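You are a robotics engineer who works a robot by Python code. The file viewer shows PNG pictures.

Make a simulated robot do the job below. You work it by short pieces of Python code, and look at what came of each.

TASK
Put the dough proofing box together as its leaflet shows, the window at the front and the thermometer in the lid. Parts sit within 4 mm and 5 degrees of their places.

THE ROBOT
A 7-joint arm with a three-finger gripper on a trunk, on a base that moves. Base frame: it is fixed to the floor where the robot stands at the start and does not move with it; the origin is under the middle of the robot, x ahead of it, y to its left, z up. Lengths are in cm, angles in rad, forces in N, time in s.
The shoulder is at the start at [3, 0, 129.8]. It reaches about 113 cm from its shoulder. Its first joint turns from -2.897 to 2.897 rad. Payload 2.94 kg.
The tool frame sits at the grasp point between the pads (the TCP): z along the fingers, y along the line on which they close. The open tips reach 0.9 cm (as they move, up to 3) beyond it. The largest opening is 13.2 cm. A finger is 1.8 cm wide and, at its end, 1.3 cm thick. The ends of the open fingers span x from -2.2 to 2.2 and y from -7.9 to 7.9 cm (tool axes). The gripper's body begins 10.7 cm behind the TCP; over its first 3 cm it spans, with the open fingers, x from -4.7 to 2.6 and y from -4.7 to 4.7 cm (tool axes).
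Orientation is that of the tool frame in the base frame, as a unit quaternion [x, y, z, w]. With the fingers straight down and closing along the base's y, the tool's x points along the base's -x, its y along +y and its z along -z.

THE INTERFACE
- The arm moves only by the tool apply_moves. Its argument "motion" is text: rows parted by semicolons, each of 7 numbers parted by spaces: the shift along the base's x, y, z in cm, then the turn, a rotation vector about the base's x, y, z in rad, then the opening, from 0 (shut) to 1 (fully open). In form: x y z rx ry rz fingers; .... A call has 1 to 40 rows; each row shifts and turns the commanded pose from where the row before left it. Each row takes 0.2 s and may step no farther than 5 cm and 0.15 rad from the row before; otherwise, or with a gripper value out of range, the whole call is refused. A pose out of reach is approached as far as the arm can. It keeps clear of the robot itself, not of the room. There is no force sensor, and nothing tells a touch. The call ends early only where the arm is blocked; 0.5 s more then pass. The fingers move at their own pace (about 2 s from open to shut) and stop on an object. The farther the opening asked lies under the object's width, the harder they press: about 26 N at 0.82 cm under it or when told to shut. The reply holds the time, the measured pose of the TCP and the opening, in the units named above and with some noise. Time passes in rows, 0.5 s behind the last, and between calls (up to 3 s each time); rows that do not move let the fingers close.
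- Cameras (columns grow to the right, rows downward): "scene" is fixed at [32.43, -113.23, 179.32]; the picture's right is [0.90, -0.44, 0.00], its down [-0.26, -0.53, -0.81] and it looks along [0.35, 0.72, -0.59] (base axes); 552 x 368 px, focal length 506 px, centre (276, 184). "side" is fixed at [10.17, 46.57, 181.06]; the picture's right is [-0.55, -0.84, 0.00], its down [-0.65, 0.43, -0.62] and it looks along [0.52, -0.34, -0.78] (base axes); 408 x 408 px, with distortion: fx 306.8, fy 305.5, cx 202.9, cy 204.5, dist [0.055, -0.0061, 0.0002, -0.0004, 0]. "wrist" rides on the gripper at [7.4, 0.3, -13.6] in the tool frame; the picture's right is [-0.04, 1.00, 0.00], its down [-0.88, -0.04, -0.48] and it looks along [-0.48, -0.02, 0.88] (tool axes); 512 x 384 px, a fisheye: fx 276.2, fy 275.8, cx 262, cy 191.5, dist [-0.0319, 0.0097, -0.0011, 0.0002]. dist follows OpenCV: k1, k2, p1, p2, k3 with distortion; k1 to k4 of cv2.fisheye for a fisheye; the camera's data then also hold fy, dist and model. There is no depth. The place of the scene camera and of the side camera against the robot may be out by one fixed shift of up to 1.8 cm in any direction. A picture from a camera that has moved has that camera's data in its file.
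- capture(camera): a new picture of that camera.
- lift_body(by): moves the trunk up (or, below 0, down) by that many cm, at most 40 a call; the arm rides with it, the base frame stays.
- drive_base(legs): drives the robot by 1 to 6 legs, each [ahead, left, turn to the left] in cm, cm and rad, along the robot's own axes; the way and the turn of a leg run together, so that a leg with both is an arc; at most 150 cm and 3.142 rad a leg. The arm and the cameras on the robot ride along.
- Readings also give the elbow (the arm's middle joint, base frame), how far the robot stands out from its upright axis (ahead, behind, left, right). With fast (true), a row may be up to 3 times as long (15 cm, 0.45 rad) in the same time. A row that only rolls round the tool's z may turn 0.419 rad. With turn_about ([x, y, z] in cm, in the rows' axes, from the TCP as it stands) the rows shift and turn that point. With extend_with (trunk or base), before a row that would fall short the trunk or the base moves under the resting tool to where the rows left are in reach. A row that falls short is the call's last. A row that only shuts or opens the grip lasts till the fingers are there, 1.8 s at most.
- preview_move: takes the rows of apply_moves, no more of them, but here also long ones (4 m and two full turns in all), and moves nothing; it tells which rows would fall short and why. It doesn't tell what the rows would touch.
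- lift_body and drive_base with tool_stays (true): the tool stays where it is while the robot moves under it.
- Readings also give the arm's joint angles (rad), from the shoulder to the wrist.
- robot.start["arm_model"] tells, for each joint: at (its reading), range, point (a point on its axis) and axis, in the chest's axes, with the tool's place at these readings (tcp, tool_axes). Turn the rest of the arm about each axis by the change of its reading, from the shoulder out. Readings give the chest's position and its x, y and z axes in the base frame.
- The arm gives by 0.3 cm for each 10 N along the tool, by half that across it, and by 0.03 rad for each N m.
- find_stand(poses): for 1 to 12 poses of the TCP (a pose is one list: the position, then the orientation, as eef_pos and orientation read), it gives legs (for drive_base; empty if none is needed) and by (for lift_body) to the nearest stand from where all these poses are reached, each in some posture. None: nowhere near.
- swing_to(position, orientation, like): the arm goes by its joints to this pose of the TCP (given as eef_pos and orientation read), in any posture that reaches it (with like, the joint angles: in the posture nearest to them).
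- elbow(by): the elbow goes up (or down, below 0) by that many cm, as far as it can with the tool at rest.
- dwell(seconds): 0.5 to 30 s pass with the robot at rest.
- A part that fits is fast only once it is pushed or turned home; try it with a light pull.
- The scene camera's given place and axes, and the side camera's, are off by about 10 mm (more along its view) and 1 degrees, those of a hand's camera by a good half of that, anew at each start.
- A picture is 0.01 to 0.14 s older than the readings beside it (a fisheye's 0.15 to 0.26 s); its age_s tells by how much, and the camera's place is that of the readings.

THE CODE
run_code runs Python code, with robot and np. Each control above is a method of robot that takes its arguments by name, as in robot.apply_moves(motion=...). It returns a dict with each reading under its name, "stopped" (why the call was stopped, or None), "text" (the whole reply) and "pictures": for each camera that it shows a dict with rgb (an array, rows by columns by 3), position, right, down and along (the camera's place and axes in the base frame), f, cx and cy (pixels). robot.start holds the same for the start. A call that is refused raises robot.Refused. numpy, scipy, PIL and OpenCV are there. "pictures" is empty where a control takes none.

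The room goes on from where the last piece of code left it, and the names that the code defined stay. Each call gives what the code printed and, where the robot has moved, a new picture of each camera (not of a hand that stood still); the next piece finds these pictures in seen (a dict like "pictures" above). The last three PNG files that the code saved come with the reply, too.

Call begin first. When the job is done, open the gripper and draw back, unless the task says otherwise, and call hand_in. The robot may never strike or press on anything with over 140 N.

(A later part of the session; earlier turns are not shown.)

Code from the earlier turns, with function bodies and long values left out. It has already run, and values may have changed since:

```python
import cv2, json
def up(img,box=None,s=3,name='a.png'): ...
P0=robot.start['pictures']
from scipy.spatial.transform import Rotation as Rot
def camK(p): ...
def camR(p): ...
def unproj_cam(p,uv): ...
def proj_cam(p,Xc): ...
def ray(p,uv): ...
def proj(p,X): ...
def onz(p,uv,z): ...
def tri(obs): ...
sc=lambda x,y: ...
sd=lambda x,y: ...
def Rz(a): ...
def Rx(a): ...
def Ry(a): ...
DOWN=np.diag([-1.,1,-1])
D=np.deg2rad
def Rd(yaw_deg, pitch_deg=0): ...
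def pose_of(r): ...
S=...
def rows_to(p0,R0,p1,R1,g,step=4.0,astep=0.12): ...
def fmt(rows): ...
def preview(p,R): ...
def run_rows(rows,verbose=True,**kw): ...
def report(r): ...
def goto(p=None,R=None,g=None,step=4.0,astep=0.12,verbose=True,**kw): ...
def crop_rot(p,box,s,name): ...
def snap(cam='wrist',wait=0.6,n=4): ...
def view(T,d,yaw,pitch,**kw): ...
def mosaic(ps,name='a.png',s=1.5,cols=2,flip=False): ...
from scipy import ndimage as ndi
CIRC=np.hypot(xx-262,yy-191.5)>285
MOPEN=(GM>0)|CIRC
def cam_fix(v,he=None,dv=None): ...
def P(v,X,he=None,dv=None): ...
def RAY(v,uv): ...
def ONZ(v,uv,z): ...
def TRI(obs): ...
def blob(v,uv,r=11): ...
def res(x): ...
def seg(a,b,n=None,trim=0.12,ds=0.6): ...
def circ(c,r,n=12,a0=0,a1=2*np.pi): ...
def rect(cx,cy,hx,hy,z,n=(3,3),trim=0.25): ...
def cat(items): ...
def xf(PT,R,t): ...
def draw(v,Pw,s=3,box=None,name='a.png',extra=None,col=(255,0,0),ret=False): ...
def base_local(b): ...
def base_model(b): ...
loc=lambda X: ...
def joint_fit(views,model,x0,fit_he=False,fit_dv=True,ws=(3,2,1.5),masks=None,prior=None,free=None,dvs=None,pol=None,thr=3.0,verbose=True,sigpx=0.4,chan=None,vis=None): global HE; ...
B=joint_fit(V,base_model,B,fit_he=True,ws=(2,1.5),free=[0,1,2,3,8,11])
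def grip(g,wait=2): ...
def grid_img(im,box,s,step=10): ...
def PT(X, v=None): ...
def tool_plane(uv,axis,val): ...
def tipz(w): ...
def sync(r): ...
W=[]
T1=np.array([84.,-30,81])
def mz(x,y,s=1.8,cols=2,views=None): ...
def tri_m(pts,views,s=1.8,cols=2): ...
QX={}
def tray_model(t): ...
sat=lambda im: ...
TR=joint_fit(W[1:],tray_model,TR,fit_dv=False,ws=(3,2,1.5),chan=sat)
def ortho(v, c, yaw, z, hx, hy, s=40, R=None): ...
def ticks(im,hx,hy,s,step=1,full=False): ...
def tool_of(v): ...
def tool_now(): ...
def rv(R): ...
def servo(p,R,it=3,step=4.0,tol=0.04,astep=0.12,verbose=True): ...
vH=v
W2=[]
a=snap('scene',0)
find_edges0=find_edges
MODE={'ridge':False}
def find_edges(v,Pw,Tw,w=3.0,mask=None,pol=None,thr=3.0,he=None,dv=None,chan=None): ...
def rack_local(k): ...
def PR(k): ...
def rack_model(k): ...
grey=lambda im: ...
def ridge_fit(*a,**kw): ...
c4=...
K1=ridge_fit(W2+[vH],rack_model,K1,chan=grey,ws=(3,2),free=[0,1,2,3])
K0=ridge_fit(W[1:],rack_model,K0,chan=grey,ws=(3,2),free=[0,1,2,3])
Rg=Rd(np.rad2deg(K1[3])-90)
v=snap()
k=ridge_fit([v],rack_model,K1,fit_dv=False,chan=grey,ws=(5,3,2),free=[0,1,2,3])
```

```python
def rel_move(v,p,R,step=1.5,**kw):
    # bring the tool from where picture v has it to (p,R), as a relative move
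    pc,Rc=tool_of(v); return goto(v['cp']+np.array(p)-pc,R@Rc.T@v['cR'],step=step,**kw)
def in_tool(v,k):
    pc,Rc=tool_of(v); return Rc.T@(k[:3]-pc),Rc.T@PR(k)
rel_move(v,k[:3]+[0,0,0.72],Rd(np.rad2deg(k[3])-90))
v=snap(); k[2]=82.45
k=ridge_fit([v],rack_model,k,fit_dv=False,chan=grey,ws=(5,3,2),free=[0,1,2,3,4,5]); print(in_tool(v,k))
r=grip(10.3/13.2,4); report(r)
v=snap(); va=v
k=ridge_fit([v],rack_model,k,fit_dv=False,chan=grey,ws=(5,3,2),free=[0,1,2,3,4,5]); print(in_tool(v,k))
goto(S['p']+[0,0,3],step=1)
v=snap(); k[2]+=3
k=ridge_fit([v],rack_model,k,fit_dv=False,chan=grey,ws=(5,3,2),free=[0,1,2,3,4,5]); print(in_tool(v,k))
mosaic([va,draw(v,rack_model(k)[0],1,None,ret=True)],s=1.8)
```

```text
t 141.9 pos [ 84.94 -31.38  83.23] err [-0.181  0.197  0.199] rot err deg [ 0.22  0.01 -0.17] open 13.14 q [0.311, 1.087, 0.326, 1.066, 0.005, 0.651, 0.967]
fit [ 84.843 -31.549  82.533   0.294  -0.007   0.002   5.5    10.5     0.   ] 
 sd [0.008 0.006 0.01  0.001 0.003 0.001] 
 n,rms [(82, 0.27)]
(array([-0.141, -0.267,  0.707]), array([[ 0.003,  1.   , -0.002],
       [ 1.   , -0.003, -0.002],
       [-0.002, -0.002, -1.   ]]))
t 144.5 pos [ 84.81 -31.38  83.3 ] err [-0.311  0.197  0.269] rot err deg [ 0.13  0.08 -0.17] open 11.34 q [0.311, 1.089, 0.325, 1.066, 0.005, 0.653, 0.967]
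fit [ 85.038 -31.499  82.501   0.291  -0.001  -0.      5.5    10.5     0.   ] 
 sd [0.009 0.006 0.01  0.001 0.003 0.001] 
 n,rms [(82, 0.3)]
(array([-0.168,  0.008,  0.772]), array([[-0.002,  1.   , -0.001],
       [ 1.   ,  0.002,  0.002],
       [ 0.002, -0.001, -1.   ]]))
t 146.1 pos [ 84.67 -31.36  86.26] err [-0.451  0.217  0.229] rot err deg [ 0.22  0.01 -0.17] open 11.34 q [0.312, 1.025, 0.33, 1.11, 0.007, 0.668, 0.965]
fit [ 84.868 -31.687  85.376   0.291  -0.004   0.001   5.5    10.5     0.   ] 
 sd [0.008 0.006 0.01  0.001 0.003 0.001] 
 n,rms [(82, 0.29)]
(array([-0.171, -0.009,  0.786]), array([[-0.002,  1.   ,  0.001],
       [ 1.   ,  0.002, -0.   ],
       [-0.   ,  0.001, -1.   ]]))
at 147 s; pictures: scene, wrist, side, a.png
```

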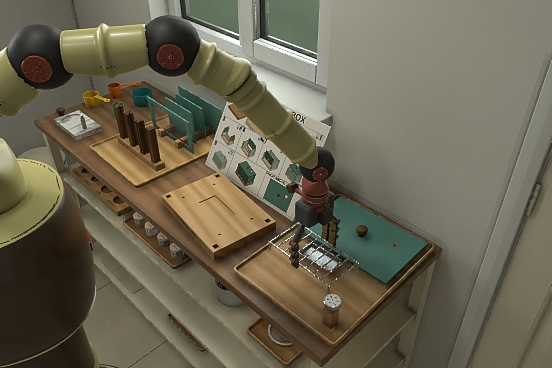

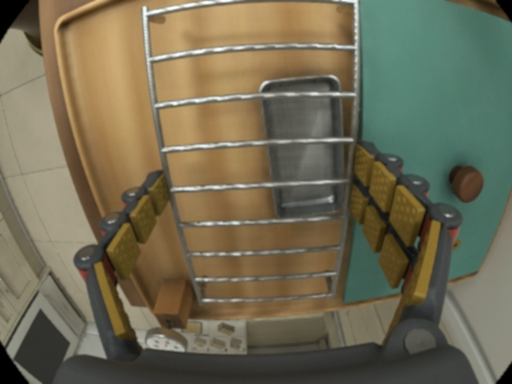

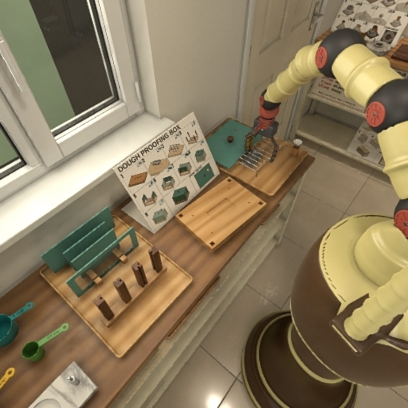

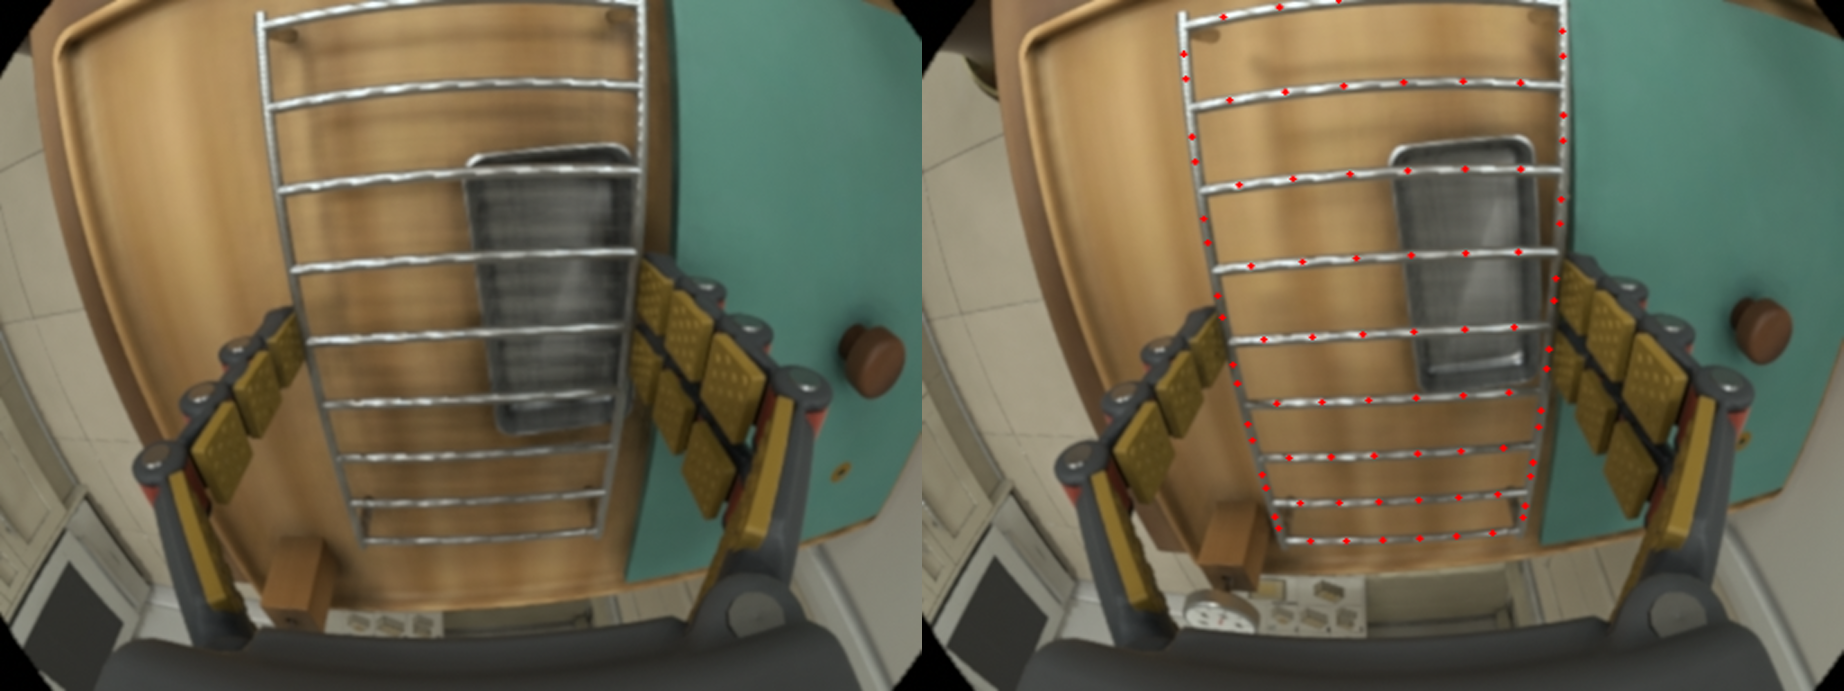

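```python
Rg=Rd(16.5-90)
goto(S['p']+[78.1-84.87,-32.6+31.69,0],Rg@Rd(16.7-90).T@S['R'],step=2)
goto(S['p']+[0,0,-2.4],step=1)
v=snap(); k[:3]=[78.1,-32.6,83.0]
k=ridge_fit([v],rack_model,k,fit_dv=False,chan=grey,ws=(6,3,2),free=[0,1,2,3,4,5]); print(in_tool(v,k))
goto(S['p']+[0,0,82.42-k[2]],step=0.3)
v=snap(); k[2]=82.45
k=ridge_fit([v],rack_model,k,fit_dv=False,chan=grey,ws=(6,3,2),free=[0,1,2,3,4,5]); print(in_tool(v,k))
grip(1.0,2)
goto(S['p']+[0,0,6],step=1.5)
v=snap()
K2=ridge_fit([v],rack_model,k,fit_dv=False,chan=grey,ws=(6,3,2),free=[0,1,2,3,4,5])
```

```text
t 148.0 pos [ 78.   -32.49  86.22] err [-0.351 -0.003  0.189] rot err deg [0.22 0.01 0.03] open 11.34 q [0.358, 0.892, 0.422, 1.283, 0.007, 0.536, 0.918]
t 149.2 pos [ 77.92 -32.55  83.76] err [-0.431 -0.063  0.129] rot err deg [0.22 0.01 0.03] open 11.34 q [0.36, 0.935, 0.426, 1.253, 0.009, 0.518, 0.916]
fit [ 78.251 -32.683  82.991   0.289  -0.004   0.001   5.5    10.5     0.   ] 
 sd [0.008 0.006 0.01  0.001 0.003 0.001] 
 n,rms [(82, 0.26)]
(array([-0.17 , -0.002,  0.772]), array([[-0.003,  1.   , -0.001],
       [ 1.   ,  0.003,  0.001],
       [ 0.001, -0.001, -1.   ]]))
t 150.6 pos [ 78.05 -32.4   83.36] err [-0.301  0.087  0.3  ] rot err deg [0.22 0.01 0.03] open 11.34 q [0.358, 0.944, 0.428, 1.248, 0.009, 0.513, 0.916]
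fit [ 78.045 -32.64   82.541   0.289  -0.004   0.003   5.5    10.5     0.   ] 
 sd [0.008 0.006 0.01  0.001 0.003 0.001] 
 n,rms [(82, 0.24)]
(array([-0.171, -0.004,  0.774]), array([[-0.003,  1.   , -0.001],
       [ 1.   ,  0.003,  0.001],
       [ 0.001, -0.001, -1.   ]]))
t 153.9 pos [ 77.94 -32.29  89.2 ] err [-0.411  0.197  0.14 ] rot err deg [0.22 0.01 0.03] open 13.2 q [0.356, 0.833, 0.419, 1.316, 0.009, 0.567, 0.918]
fit [ 78.178 -32.673  82.408   0.288  -0.006   0.001   5.5    10.5     0.   ] 
 sd [0.009 0.007 0.015 0.001 0.005 0.002] 
 n,rms [(86, 0.11)]
at 155 s; pictures: scene, wrist, side
```

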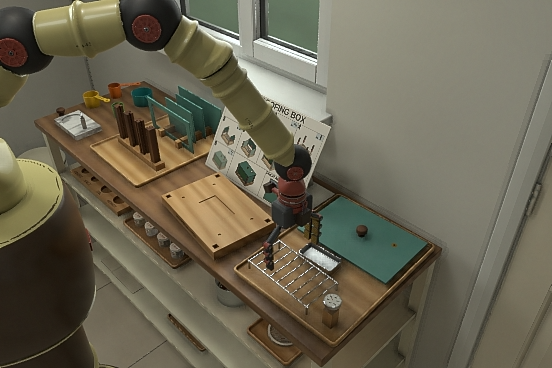

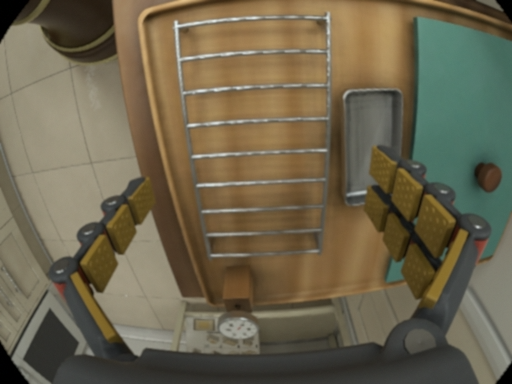

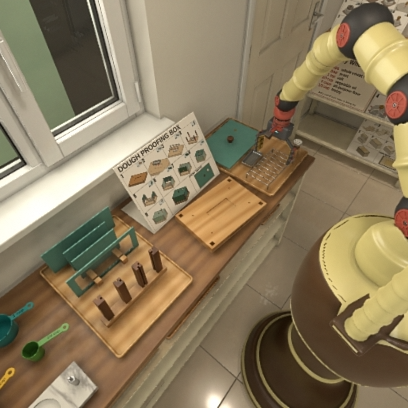

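```python
TR=joint_fit(W[1:],tray_model,TR,fit_dv=False,ws=(3,2,1.5),chan=grey); print(np.rad2deg(TR[3]))
Rg=Rd(np.rad2deg(TR[3]))
goto([TR[0],TR[1],91],Rg,verbose=False)
servo([TR[0],TR[1],85.5],Rg,it=1)
v=snap(); 
t2=joint_fit([v],tray_model,TR,fit_dv=False,ws=(4,2,1.5),chan=grey,free=[0,1,2,3]); print(np.rad2deg(t2[3]), tool_of(v)[0])
draw(v,tray_model(t2)[0],4,(130,60,400,260),'a.png')
```

```text
fit [ 87.993 -30.225  81.362   0.373   2.845   5.555] 
 sd [0.008 0.007 0.016 0.002 0.006 0.008] 
 n,rms [(36, 0.19), (34, 0.21), (36, 0.2), (36, 0.19)]
21.36486710075094
servo at [ 88.235 -30.336  85.497] err [ 0.241 -0.111 -0.003] [-0.05 -0.12  0.07] eef [88.26, -30.36, 85.54] q [0.284, 1.114, 0.297, 0.979, 0.002, 0.744, -0.654]
fit [ 88.029 -30.096  81.249   0.377   2.845   5.555] 
 sd [0.011 0.009 0.024 0.003] 
 n,rms [(36, 0.18)]
21.580397566103066 [ 88.217 -30.337  85.508]
at 160 s; pictures: scene, wrist, side, a.png
```

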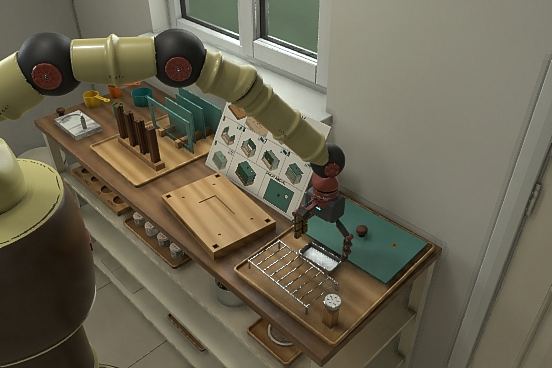

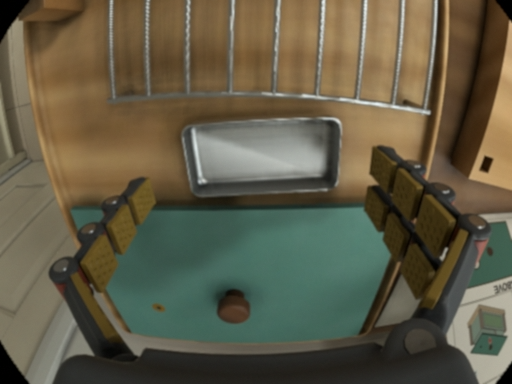

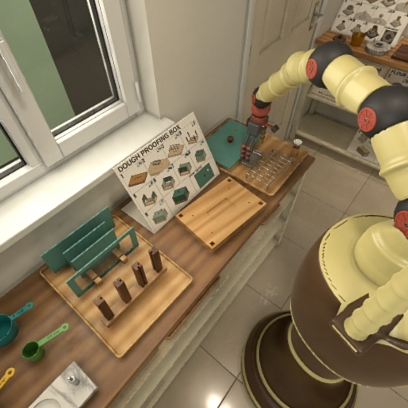

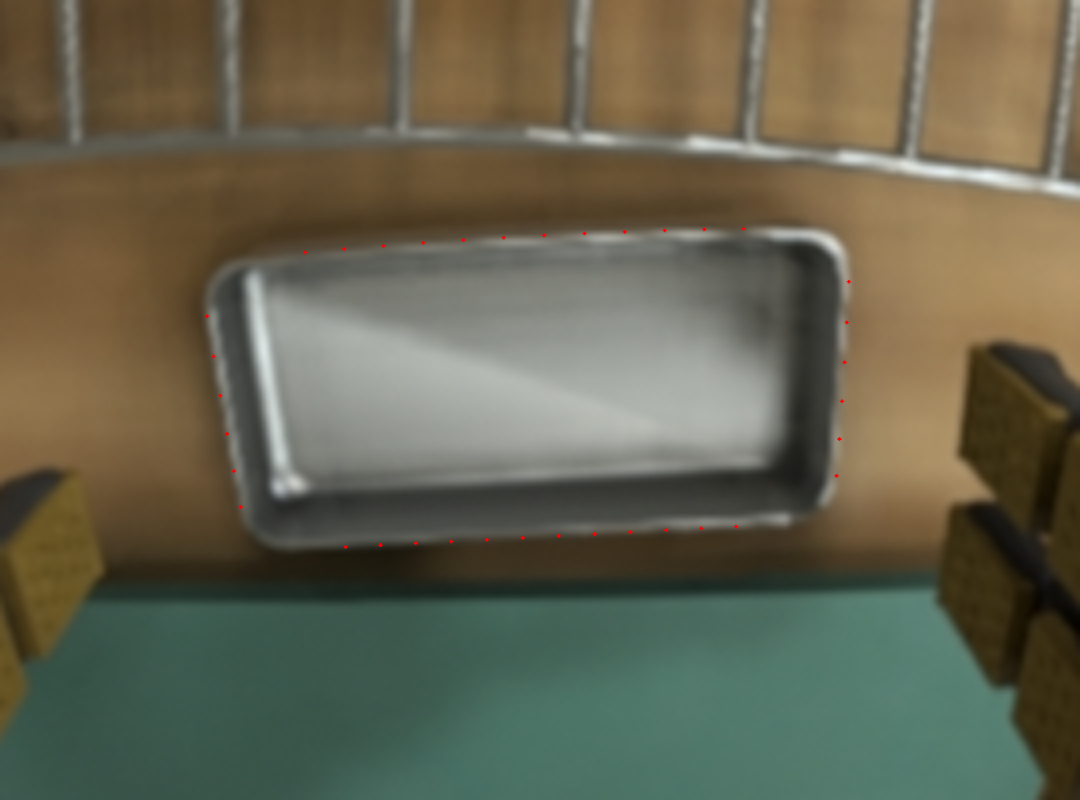

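```python
def tray6(t): return xf(cat(rect(0,0,TR[4],TR[5],0,(6,12),0.17)),PR(t),t[:3])
t=np.r_[t2[:4],0,0]
rel_move(v,t[:3]+[0,0,0.7],Rd(np.rad2deg(t[3])),step=1.2)
v=snap()
t=joint_fit([v],tray6,t,fit_dv=False,ws=(4,2,1.5),chan=grey,free=[0,1,2,3]); q=in_tool(v,t); print(q)
if np.linalg.norm(q[0]-[0,0,0.7])>0.15:
    rel_move(v,t[:3]+[0,0,0.7],Rd(np.rad2deg(t[3])),step=1.2); v=snap()
    t=joint_fit([v],tray6,t,fit_dv=False,ws=(4,2,1.5),chan=grey,free=[0,1,2,3]); q=in_tool(v,t); print(q)
r=grip(10.2/13.2,4); report(r)
va=snap()
goto(S['p']+[0,0,2],step=0.7); goto(S['p']+[0,0,5],step=2)
v=snap()
mosaic([va,v],s=1.8)
```

```text
t 160.9 pos [ 87.88 -30.11  81.92] err [-0.117 -0.004  0.239] rot err deg [ 0.08 -0.11 -0.18] open 13.2 q [0.281, 1.169, 0.304, 0.948, 0.002, 0.71, -0.653]
fit [ 88.182 -30.188  81.354   0.376   0.      0.   ] 
 sd [0.01  0.008 0.017 0.002] 
 n,rms [(36, 0.25)]
(array([-0.212, -0.103,  0.694]), array([[-1.   ,  0.003, -0.003],
       [ 0.003,  1.   , -0.002],
       [ 0.003, -0.002, -1.   ]]))
t 162.0 pos [ 88.04 -29.98  81.93] err [-0.194  0.145  0.242] rot err deg [ 0.05 -0.3  -0.35] open 13.2 q [0.281, 1.175, 0.3, 0.942, 0.002, 0.716, -0.653]
fit [ 88.023 -30.109  81.277   0.375   0.      0.   ] 
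 sd [0.01  0.008 0.017 0.002] 
 n,rms [(36, 0.2)]
(array([-0.068, -0.053,  0.716]), array([[-1.   ,  0.002, -0.002],
       [ 0.002,  1.   ,  0.   ],
       [ 0.002,  0.   , -1.   ]]))
t 164.6 pos [ 88.   -30.01  81.94] err [-0.234  0.115  0.252] rot err deg [ 0.03 -0.19  0.01] open 10.96 q [0.281, 1.175, 0.3, 0.941, 0.003, 0.719, -0.658]
t 166.2 pos [ 88.01 -30.28  83.84] err [-0.224 -0.155  0.152] rot err deg [ 0.12 -0.05  0.01] open 10.96 q [0.283, 1.138, 0.3, 0.963, 0.005, 0.733, -0.66]
t 167.2 pos [ 87.97 -30.22  88.97] err [-0.264 -0.095  0.282] rot err deg [ 0.12 -0.05  0.01] open 10.96 q [0.283, 1.042, 0.304, 1.025, 0.003, 0.766, -0.66]
at 168 s; pictures: scene, wrist, side, a.png
```

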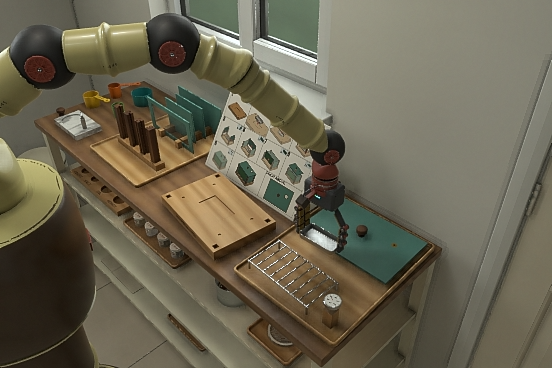

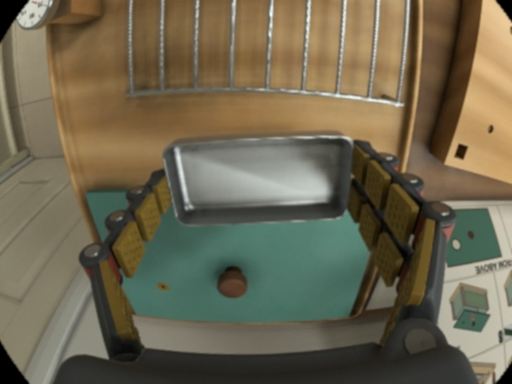

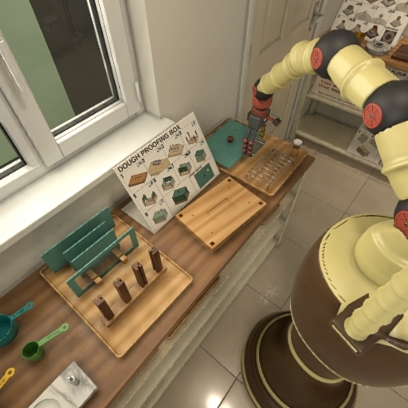

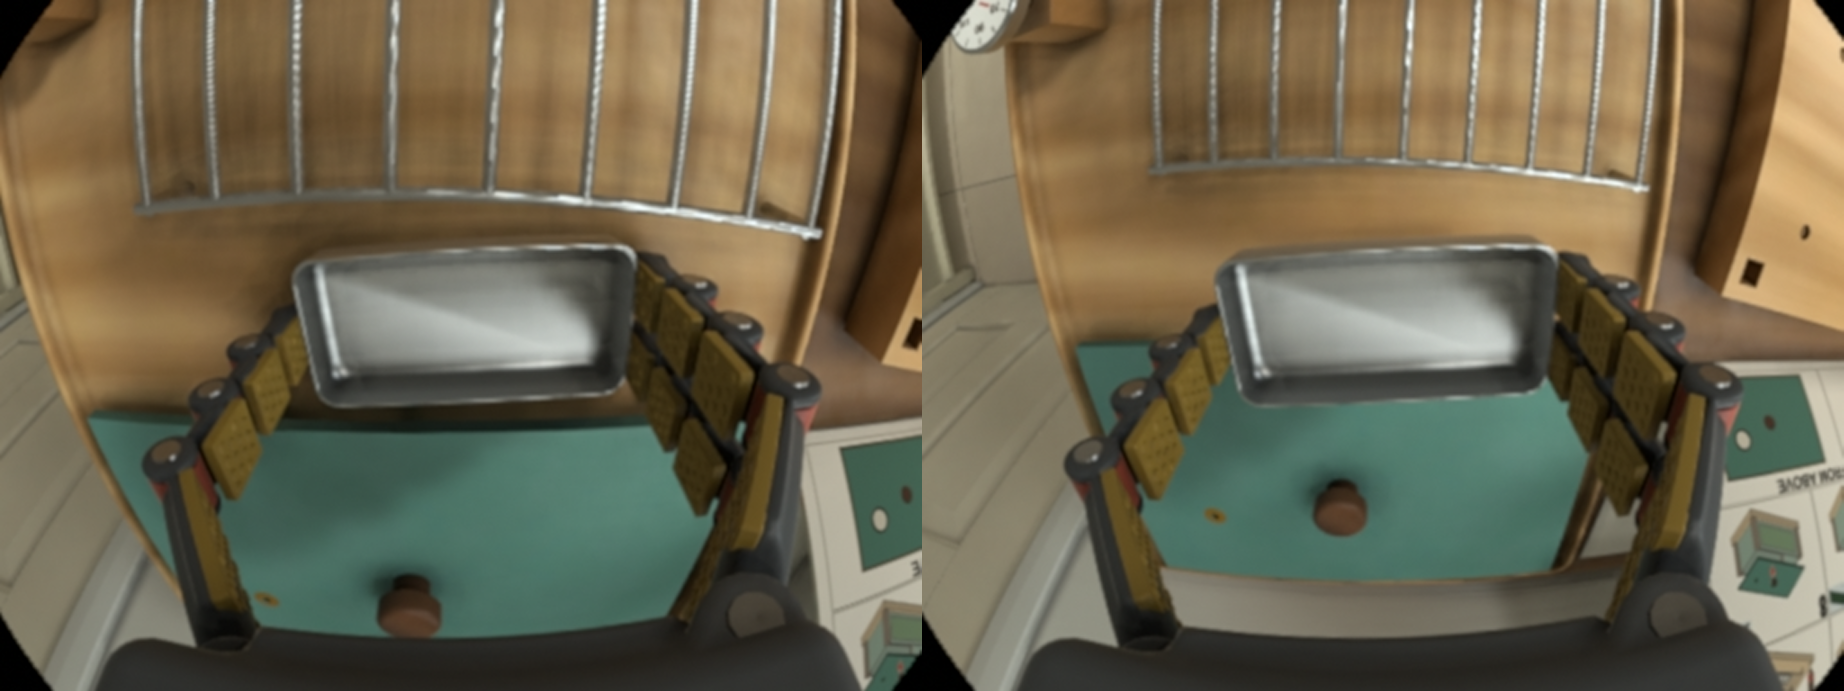

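```python
import itertools
BODY=np.zeros((384,512),np.uint8)
cv2.fillPoly(BODY,[np.array([(48,384),(58,352),(88,347),(140,344),(170,345),(378,338),(388,322),(420,312),(448,325),(478,358),(487,384)])],1)
def boxpts(xs,ys,zs): return np.array(list(itertools.product(xs,ys,zs)),float)
def dense_box(xs,ys,zs,n=5): return boxpts(np.linspace(*xs,n),np.linspace(*ys,n),np.linspace(*zs,n))
def hull_fill(m,uv):
    uv=uv[np.all(np.abs(uv)<3000,1)]
    if len(uv)>2: cv2.fillConvexPoly(m,cv2.convexHull(np.round(uv).astype(np.int32)),1)
def grip_mask(w,held=(),dil=3):
    m=BODY.copy(); tz=tipz(w)
    for sy,xs in((-1,(-.95,.95)),(1,(-2.25,2.25))):
        hull_fill(m,PT(np.vstack([dense_box(xs,(sy*w/2,sy*(w/2+1.4)),(tz-2.5,tz-.2)),dense_box(xs,(sy*(w/2+.2),sy*(w/2+2.1)),(tz-8.9,tz-2.5))])))
        hull_fill(m,PT(np.vstack([dense_box(xs,(sy*(w/2+.4),sy*(w/2+2.0)),(tz-8.9,tz-7.5)),dense_box(xs,(sy*2.0,sy*3.9),(-11,-10))])))
    for h in held: hull_fill(m,PT(h))
    m=cv2.dilate(m,np.ones((2*dil+1,2*dil+1),np.uint8))
    return (m>0)|CIRC
def show_mask(v,m,Pw=None,s=2.5,name='a.png',ret=False,extra=None):
    q=dict(v); im=v['rgb'].copy(); e=m^ndi.binary_erosion(m); im[e]=[0,0,255]; q['rgb']=im
    return draw(q,Pw,s,None,name,extra=extra,ret=ret)
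LOOSE=np.array([.3,.3,.3,.004,.004,.004])
def anchor(v,mask,model=None,x=None,ws=(5,3,1.5),verbose=True,vis=None):
    v['dv']=np.zeros(6); v['mask']=mask
    joint_fit([v],model or base_model,B if x is None else x,free=[],ws=ws,dvs=LOOSE,verbose=False,vis=vis)
    Pw,Tw=(model or base_model)(B if x is None else x)
    e,nr,ok,b=find_edges(v,Pw,Tw,1.5,mask); r=((P(v,Pw)-e)*nr).sum(1)[ok]
    if verbose: print('anchor dv',v['dv'][:3].round(2),np.rad2deg(v['dv'][3:]).round(2),'n',ok.sum(),'mad',round(float(np.median(np.abs(r))*1.48),2))
    return v
def baseloc(p,R=None):
    Rb=Rz(B[3]); q=Rb.T@(np.array(p)-B[:3])
    return q if R is None else (q,np.rad2deg(rv(Rb.T@R)))
def from_base(q): return B[:3]+Rz(B[3])@np.array(q,float)
def place_cmd(v,held,q,Ro):
    # tool pose that puts the held thing (pose in tool: held) at base-local q with world rotation Ro
    Rt=Ro@held[1].T; return from_base(q)-Rt@held[0],Rt
def held_world(v,held):
    pc,Rc=tool_of(v); return pc+Rc@held[0],Rc@held[1]
def as6(p,R):
    e=Rot.from_matrix(R).as_euler('ZYX'); return np.r_[p,e]
goto([75,-25,90],Rd(15),verbose=False); goto(from_base([0,0,5.5]),Rd(np.rad2deg(B[3])))
v=snap()
HT=(np.array([-0.07,0,0.72]),DOWN.copy())
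t=as6(*held_world(v,HT))
t=joint_fit([v],tray6,t,fit_dv=False,ws=(3,2,1.5),chan=grey,free=[0,1,2,3,4,5],masks=[CIRC]); HT=in_tool(v,t); print(HT)
mT=grip_mask(11,[dense_box((-2.9,2.9),(-5.6,5.6),(0.7,2.5))])
anchor(v,mT)
print(baseloc(*held_world(v,HT)))
show_mask(v,mT,np.vstack([base_model(B)[0],tray6(as6(*held_world(v,HT)))[0]]),3)
```

```text
t 172.5 pos [70.17 -0.   88.47] err [ 0.018 -0.006  0.478] rot err deg [0.22 0.13 0.15] open 10.96 q [-0.175, 0.627, 0.593, 1.56, 0.012, 0.36, -0.014]
fit [70.272 -0.039 87.643  0.183  0.009  0.02 ] 
 sd [0.013 0.024 0.025 0.005 0.005 0.011] 
 n,rms [(35, 0.31)]
(array([-0.136, -0.023,  0.757]), array([[-1.   ,  0.004, -0.008],
       [ 0.004,  1.   , -0.016],
       [ 0.008, -0.017, -1.   ]]))
Traceback (most recent call last):
  File "code26", line 46, in <module>
    anchor(v,mT)
    ~~~~~~^^^^^^
  File "code26", line 24, in anchor
    joint_fit([v],model or base_model,B if x is None else x,free=[],ws=ws,dvs=LOOSE,verbose=False,vis=vis)
    ~~~~~~~~~^^^^^^^^^^^^^^^^^^^^^^^^^^^^^^^^^^^^^^^^^^^^^^^^^^^^^^^^^^^^^^^^^^^^^^^^^^^^^^^^^^^^^^^^^^^^^
  File "code11", line 31, in joint_fit
    z0=np.r_[x[free],he if fit_he else [],dv.ravel() if fit_dv else []]
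             ~^^^^^^
IndexError: arrays used as indices must be of integer (or boolean) type
at 173 s; pictures: scene, wrist, side
```

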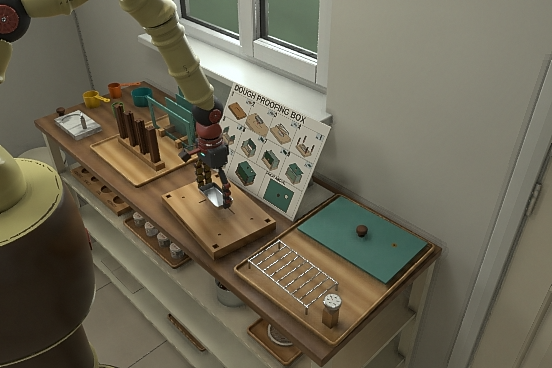

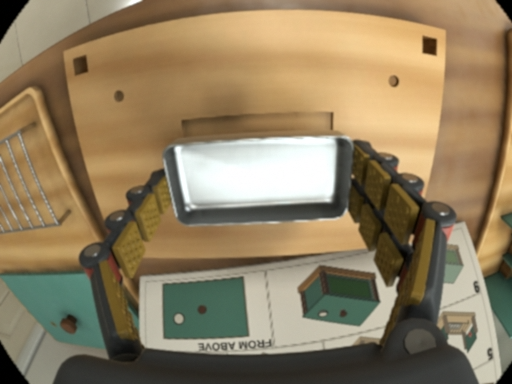

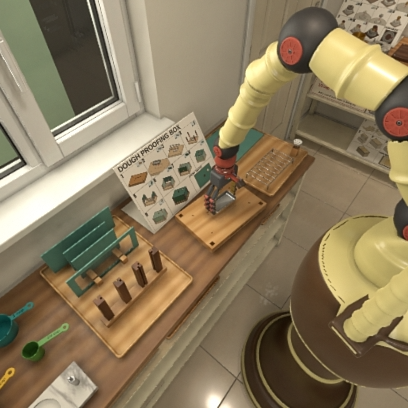

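```python
NOFREE=np.zeros(0,int)
def anchor(v,mask,model=None,x=None,ws=(5,3,1.5),verbose=True,vis=None):
    v['dv']=np.zeros(6); v['mask']=mask
    joint_fit([v],model or base_model,B if x is None else x,free=NOFREE,ws=ws,dvs=LOOSE,verbose=False,vis=vis)
    Pw,Tw=(model or base_model)(B if x is None else x)
    e,nr,ok,b=find_edges(v,Pw,Tw,1.5,mask); r=((P(v,Pw)-e)*nr).sum(1)[ok]
    if verbose: print('anchor dv',v['dv'][:3].round(2),np.rad2deg(v['dv'][3:]).round(2),'n',ok.sum(),'mad',round(float(np.median(np.abs(r))*1.48),2))
    return v
HT=(np.array([-0.10,0,0.74]),Rot.from_rotvec([0,0,-0.002]).as_matrix()@DOWN)
anchor(v,mT)
print(baseloc(*held_world(v,HT)))
show_mask(v,mT,np.vstack([base_model(B)[0],tray6(as6(*held_world(v,HT)))[0]]),3)
```

```text
anchor dv [0.05 0.03 0.05] [-0.02  0.04 -0.05] n 95 mad 0.12
(array([ 0.124, -0.028,  5.215]), array([0.18 , 0.067, 0.245]))
at 173 s; pictures: a.png
```

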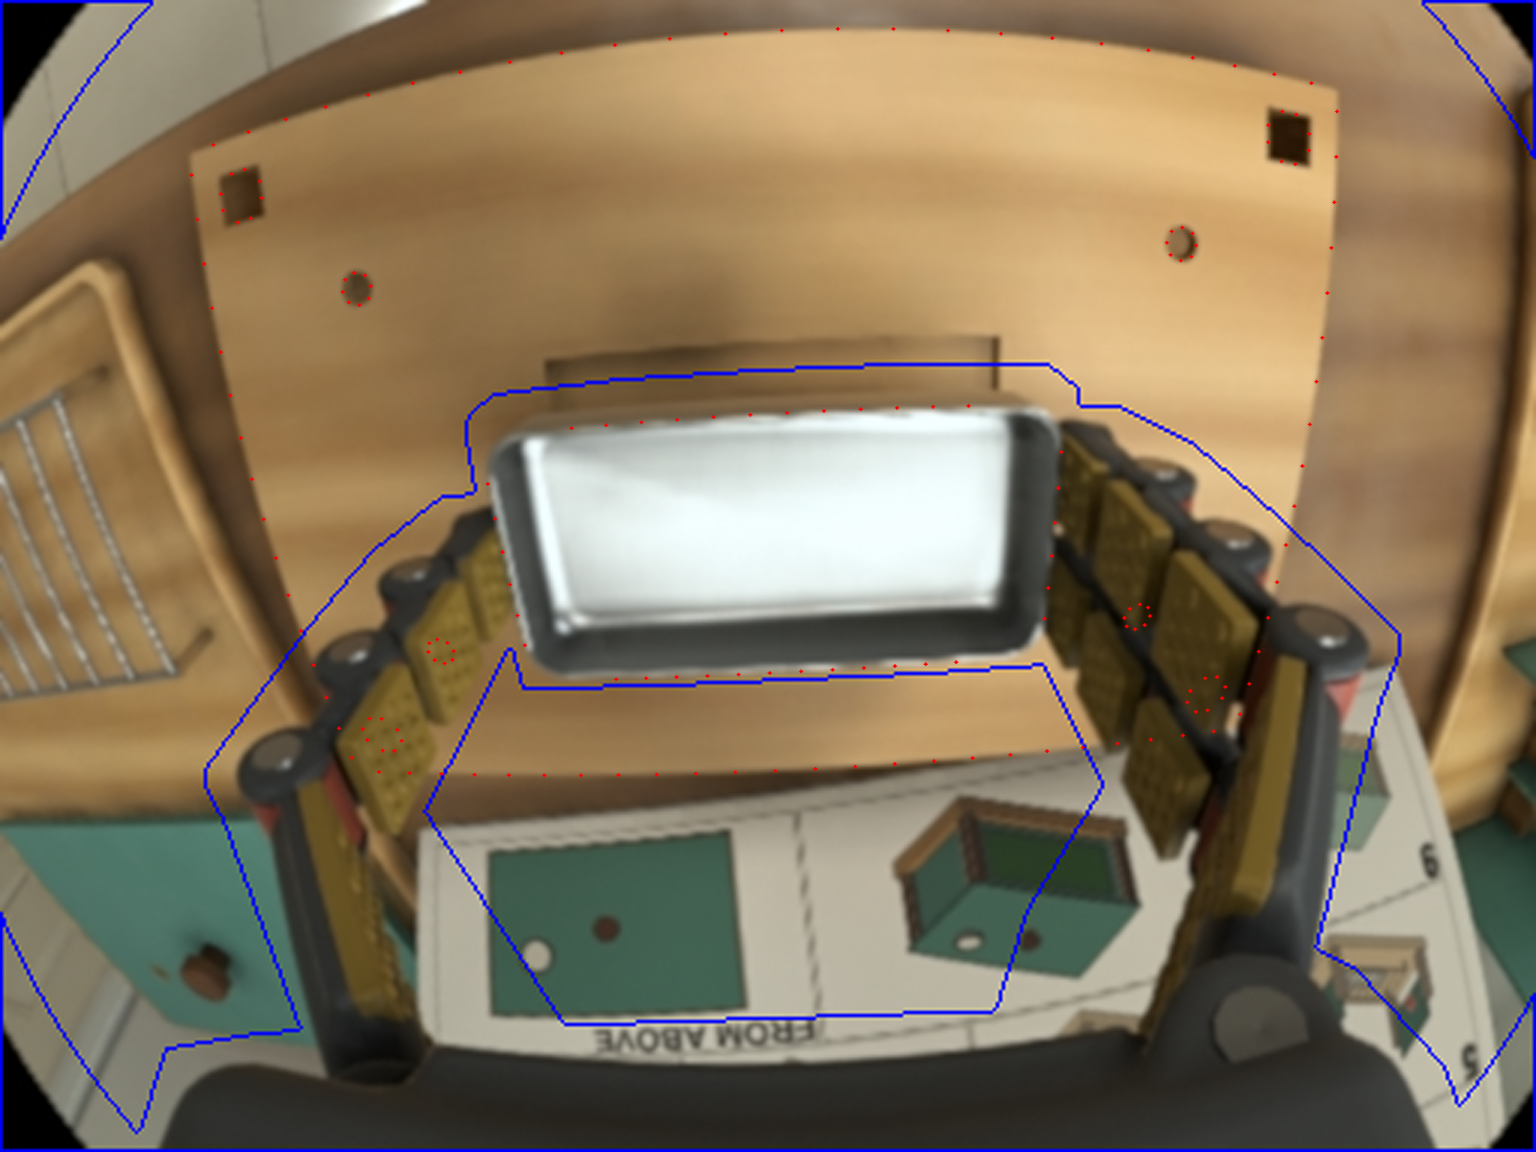

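```python
def align(held,q,Ro,mask,n=5,tol=0.05,atol=0.25,step=1.0,ztol=0.12,lever=None,anch=None,v=None):
    for i in range(n+1):
        if v is None or i>0:
            v=snap(); (anch or anchor)(v,mask,verbose=False)
        p,R=held_world(v,held); e=baseloc(p)-q; ea=np.rad2deg(Rz(B[3]).T@rv(R@Ro.T))
        print(' align',i,'err',e.round(3),ea.round(2),'dv',v['dv'][:3].round(2))
        if (np.abs(e[:2]).max()<tol and abs(e[2])<ztol and np.abs(ea).max()<atol) or i==n: break
        r=rel_move(v,*place_cmd(v,held,q,Ro),step=step,verbose=False)
        if r['stopped']: break
    return v
RB=Rz(B[3])
v=align(HT,np.array([0,0,2.15]),RB,mT,v=v)
draw(v,np.vstack([xf(cat(rect(0,0,2.9,5.6,0,(6,12),0.0)),RB,B[:3])[0]]),4,(130,90,400,260),'a.png')
```

```text
align 0 err [ 0.124 -0.028  3.065] [0.18 0.07 0.24] dv [0.05 0.03 0.05]
 align 1 err [-0.115  0.08  -0.058] [-0.26 -0.16 -0.27] dv [-0.06 -0.06  0.02]
 align 2 err [-0.048 -0.072 -0.045] [-0.    0.32 -0.27] dv [-0.06 -0.05 -0.02]
 align 3 err [ 0.048  0.041 -0.012] [ 0.05 -0.29  0.23] dv [-0.05 -0.01  0.14]
 align 4 err [-0.086  0.048 -0.075] [ 0.07 -0.31  0.23] dv [ 0.06 -0.02 -0.01]
 align 5 err [ 0.028 -0.034  0.071] [-0.1   0.47 -0.27] dv [-0.03 -0.05  0.04]
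at 180 s; pictures: scene, wrist, side, a.png
```

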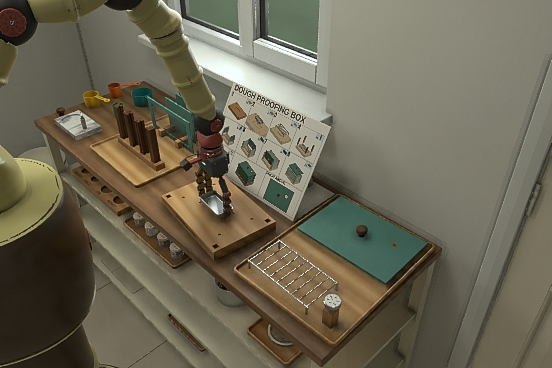

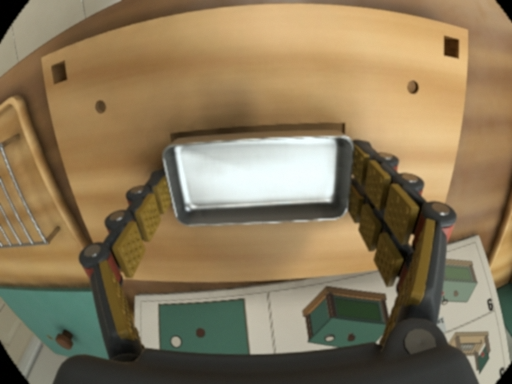

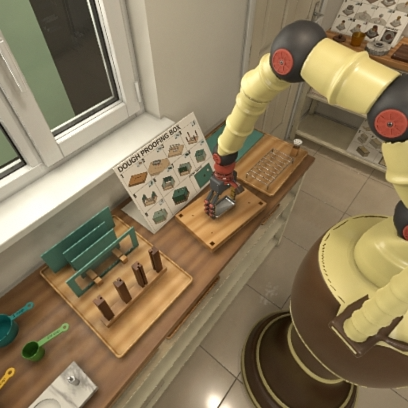

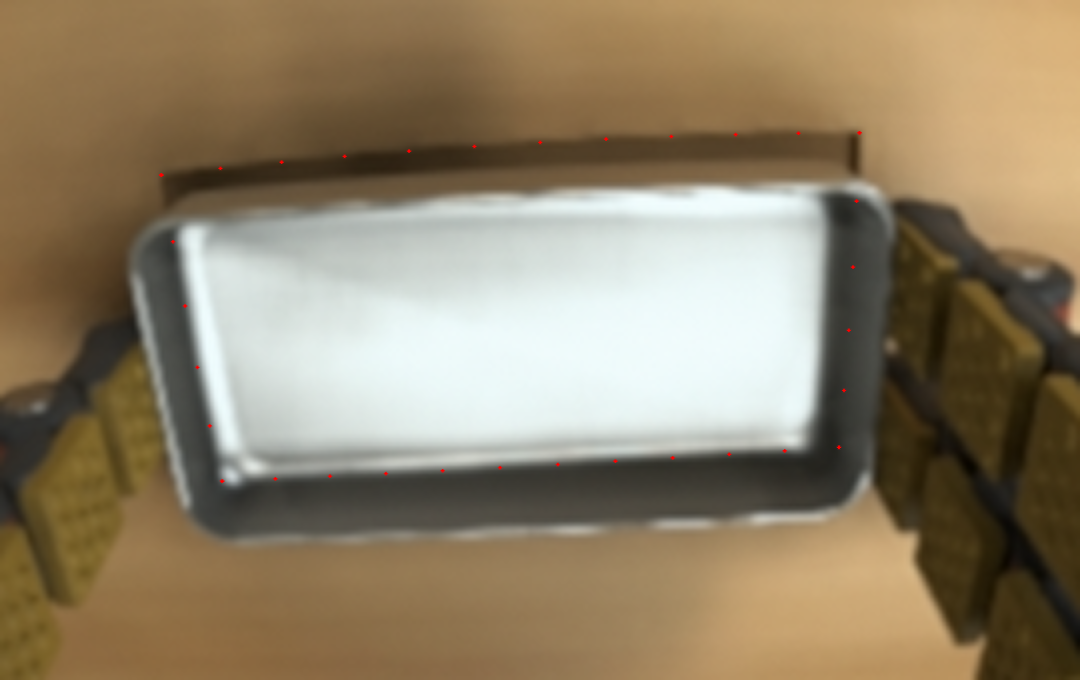

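```python
def state(held,mask,anch=None):
    v=snap(); (anch or anchor)(v,mask,verbose=False); p,R=held_world(v,held); q=baseloc(p,R); print(' held at',q[0].round(3),q[1].round(2),'cmd z',round(S['p'][2],2),'eef',v['read']['eef_pos'],'open',v['read']['opening'],'dv',v['dv'][:3].round(2)); return v
goto(S['p']+[0,0,-0.5],step=0.25,verbose=False); v=state(HT,mT)
goto(S['p']+[0,0,-0.35],step=0.2,verbose=False); v=state(HT,mT)
draw(v,np.vstack([xf(cat(rect(0,0,2.9,5.6,0,(6,12),0.0)),RB,B[:3])[0]]),4,(130,90,400,260),'a.png')
```

```text
held at [-0.037 -0.099  1.672] [-0.05  0.46 -0.28] cmd z 84.62 eef [70.04, 0.04, 84.87] open 10.96 dv [-0.05 -0.06 -0.03]
 held at [-0.051 -0.039  1.329] [-0.06  0.44 -0.28] cmd z 84.27 eef [70.04, -0.01, 84.55] open 10.96 dv [0.01 0.02 0.04]
at 182 s; pictures: scene, wrist, side, a.png
```

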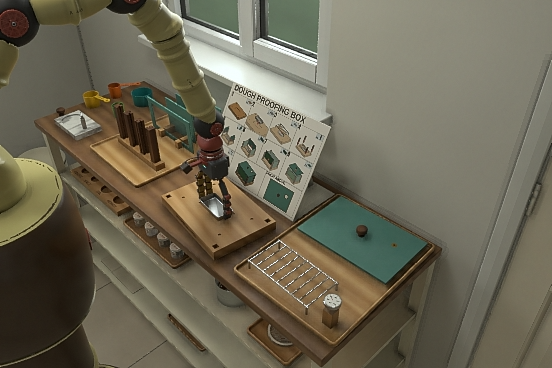

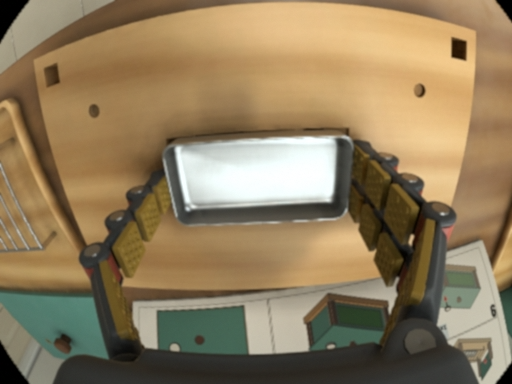

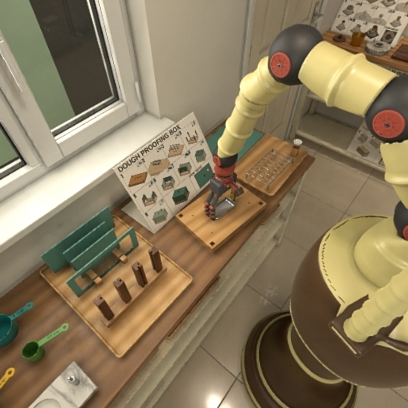

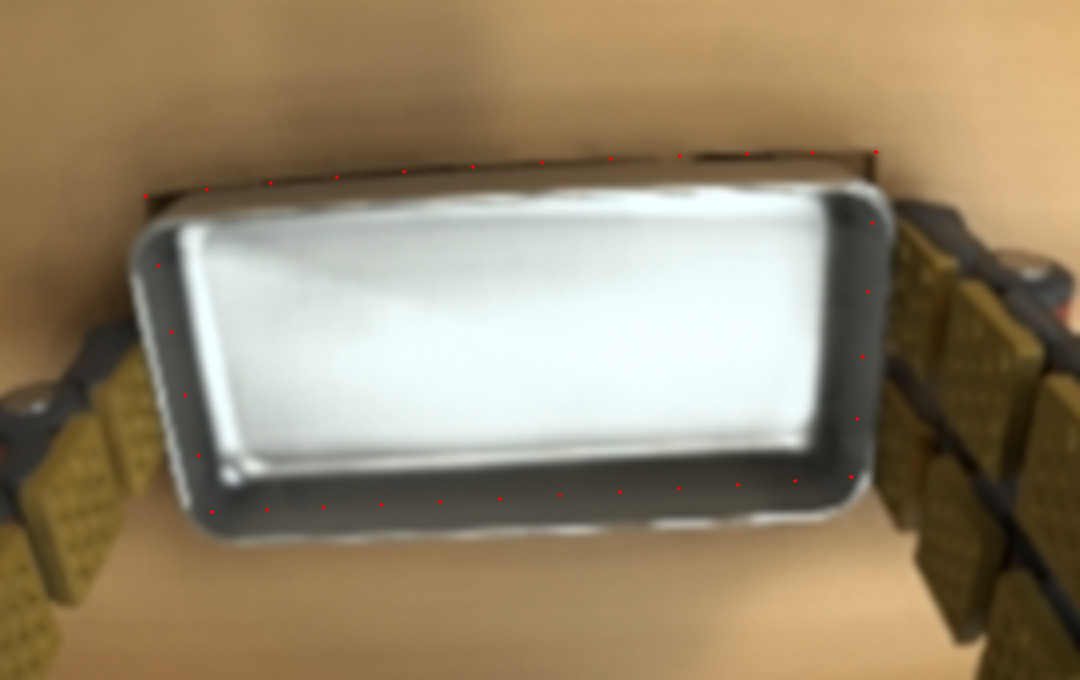

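```python
goto(S['p']+[0,0,-0.2],step=0.2,verbose=False); v=state(HT,mT)
grip(1.0,2)
goto(S['p']+[0,0,6],step=1.5,verbose=False)
vs=[snap(), view(B[:3],10,10,-22), view(B[:3],10,-60,0)]
for v in vs: anchor(v,MOPEN)
t=np.r_[from_base([0,0,1.3]),B[3],0,0]
t=joint_fit(vs,tray6,t,fit_dv=False,ws=(3,2,1.5),chan=grey); print(baseloc(t[:3],PR(t)))
mosaic([draw(v,tray6(t)[0],4,(170,80,350,270),ret=True) for v in vs],s=1,cols=3)
```

```text
held at [-0.014 -0.025  1.24 ] [-0.03  0.13 -0.27] cmd z 84.07 eef [70.03, 0.01, 84.51] open 10.96 dv [ 0.01 -0.07  0.05]
t 188.5 pos [68.75  0.02 92.64] err [-0.285  0.008  0.211] rot err deg [-0.06 -0.13 -0.17] open 13.18 q [-0.178, 0.74, 0.454, 1.395, 0.003, 0.929, 0.007]
t 191.9 pos [67.55  4.03 91.49] err [-0.405 -0.182  0.196] rot err deg [-0.26  0.02  0.1 ] open 13.18 q [-0.26, 0.529, 0.592, 1.635, -0.007, 0.379, 1.316]
anchor dv [ 0.02 -0.03  0.02] [-0.07  0.04 -0.02] n 105 mad 0.1
anchor dv [0.04 0.05 0.03] [0.01 0.08 0.03] n 124 mad 0.15
anchor dv [ 0.07 -0.01  0.03] [-0.11  0.06  0.  ] n 128 mad 0.19
fit [70.093 -0.015 83.859  0.166  0.024  0.006] 
 sd [0.006 0.008 0.019 0.002 0.006 0.004] 
 n,rms [(36, 0.31), (36, 0.25), (36, 0.27)]
(array([-0.061, -0.01 ,  1.367]), array([ 0.333,  1.346, -0.546]))
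at 192 s; pictures: scene, wrist, side
```

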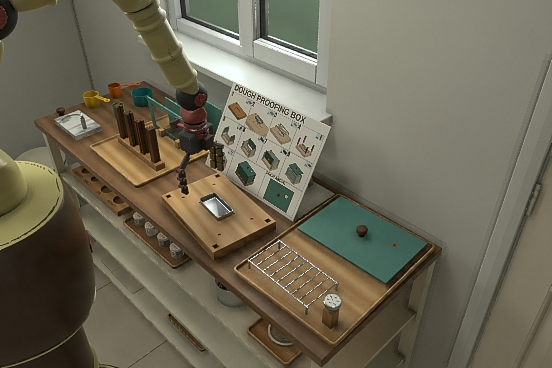

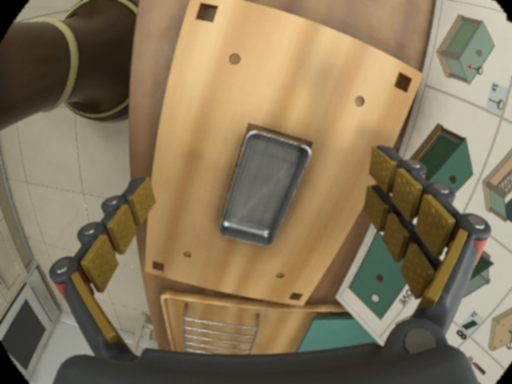

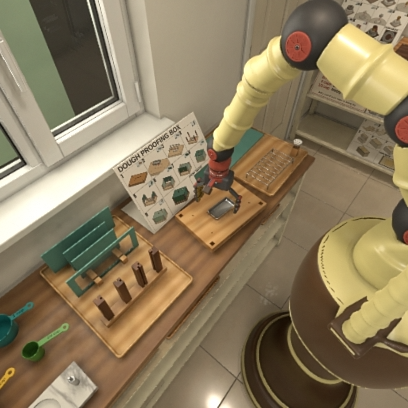

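```python
mosaic([draw(v,tray6(t)[0],3,(170,80,350,270),ret=True) for v in vs],'b.png',s=1,cols=3)
Rg=Rd(np.rad2deg(K2[3])-90)
goto([K2[0],K2[1],92],Rg,verbose=False)
servo([K2[0],K2[1],86],Rg,it=1)
v=snap(); k=K2.copy(); k[4:6]=0
k=ridge_fit([v],rack_model,k,fit_dv=False,chan=grey,ws=(5,3,2),free=[0,1,2,3]); print(np.rad2deg(k[3]))
draw(v,rack_model(k)[0],2,None,'a.png')
```

```text
servo at [ 78.41  -32.885  86.264] err [ 0.232 -0.213  0.264] [ 0.07  0.11 -0.12] eef [78.39, -32.83, 86.3] q [0.361, 0.862, 0.468, 1.236, 0.003, 0.571, 0.923]
fit [ 78.097 -32.756  82.497   0.288   0.      0.      5.5    10.5     0.   ] 
 sd [0.006 0.006 0.011 0.001] 
 n,rms [(83, 0.24)]
16.475022431108062
at 198 s; pictures: scene, wrist, side, b.png, a.png
```

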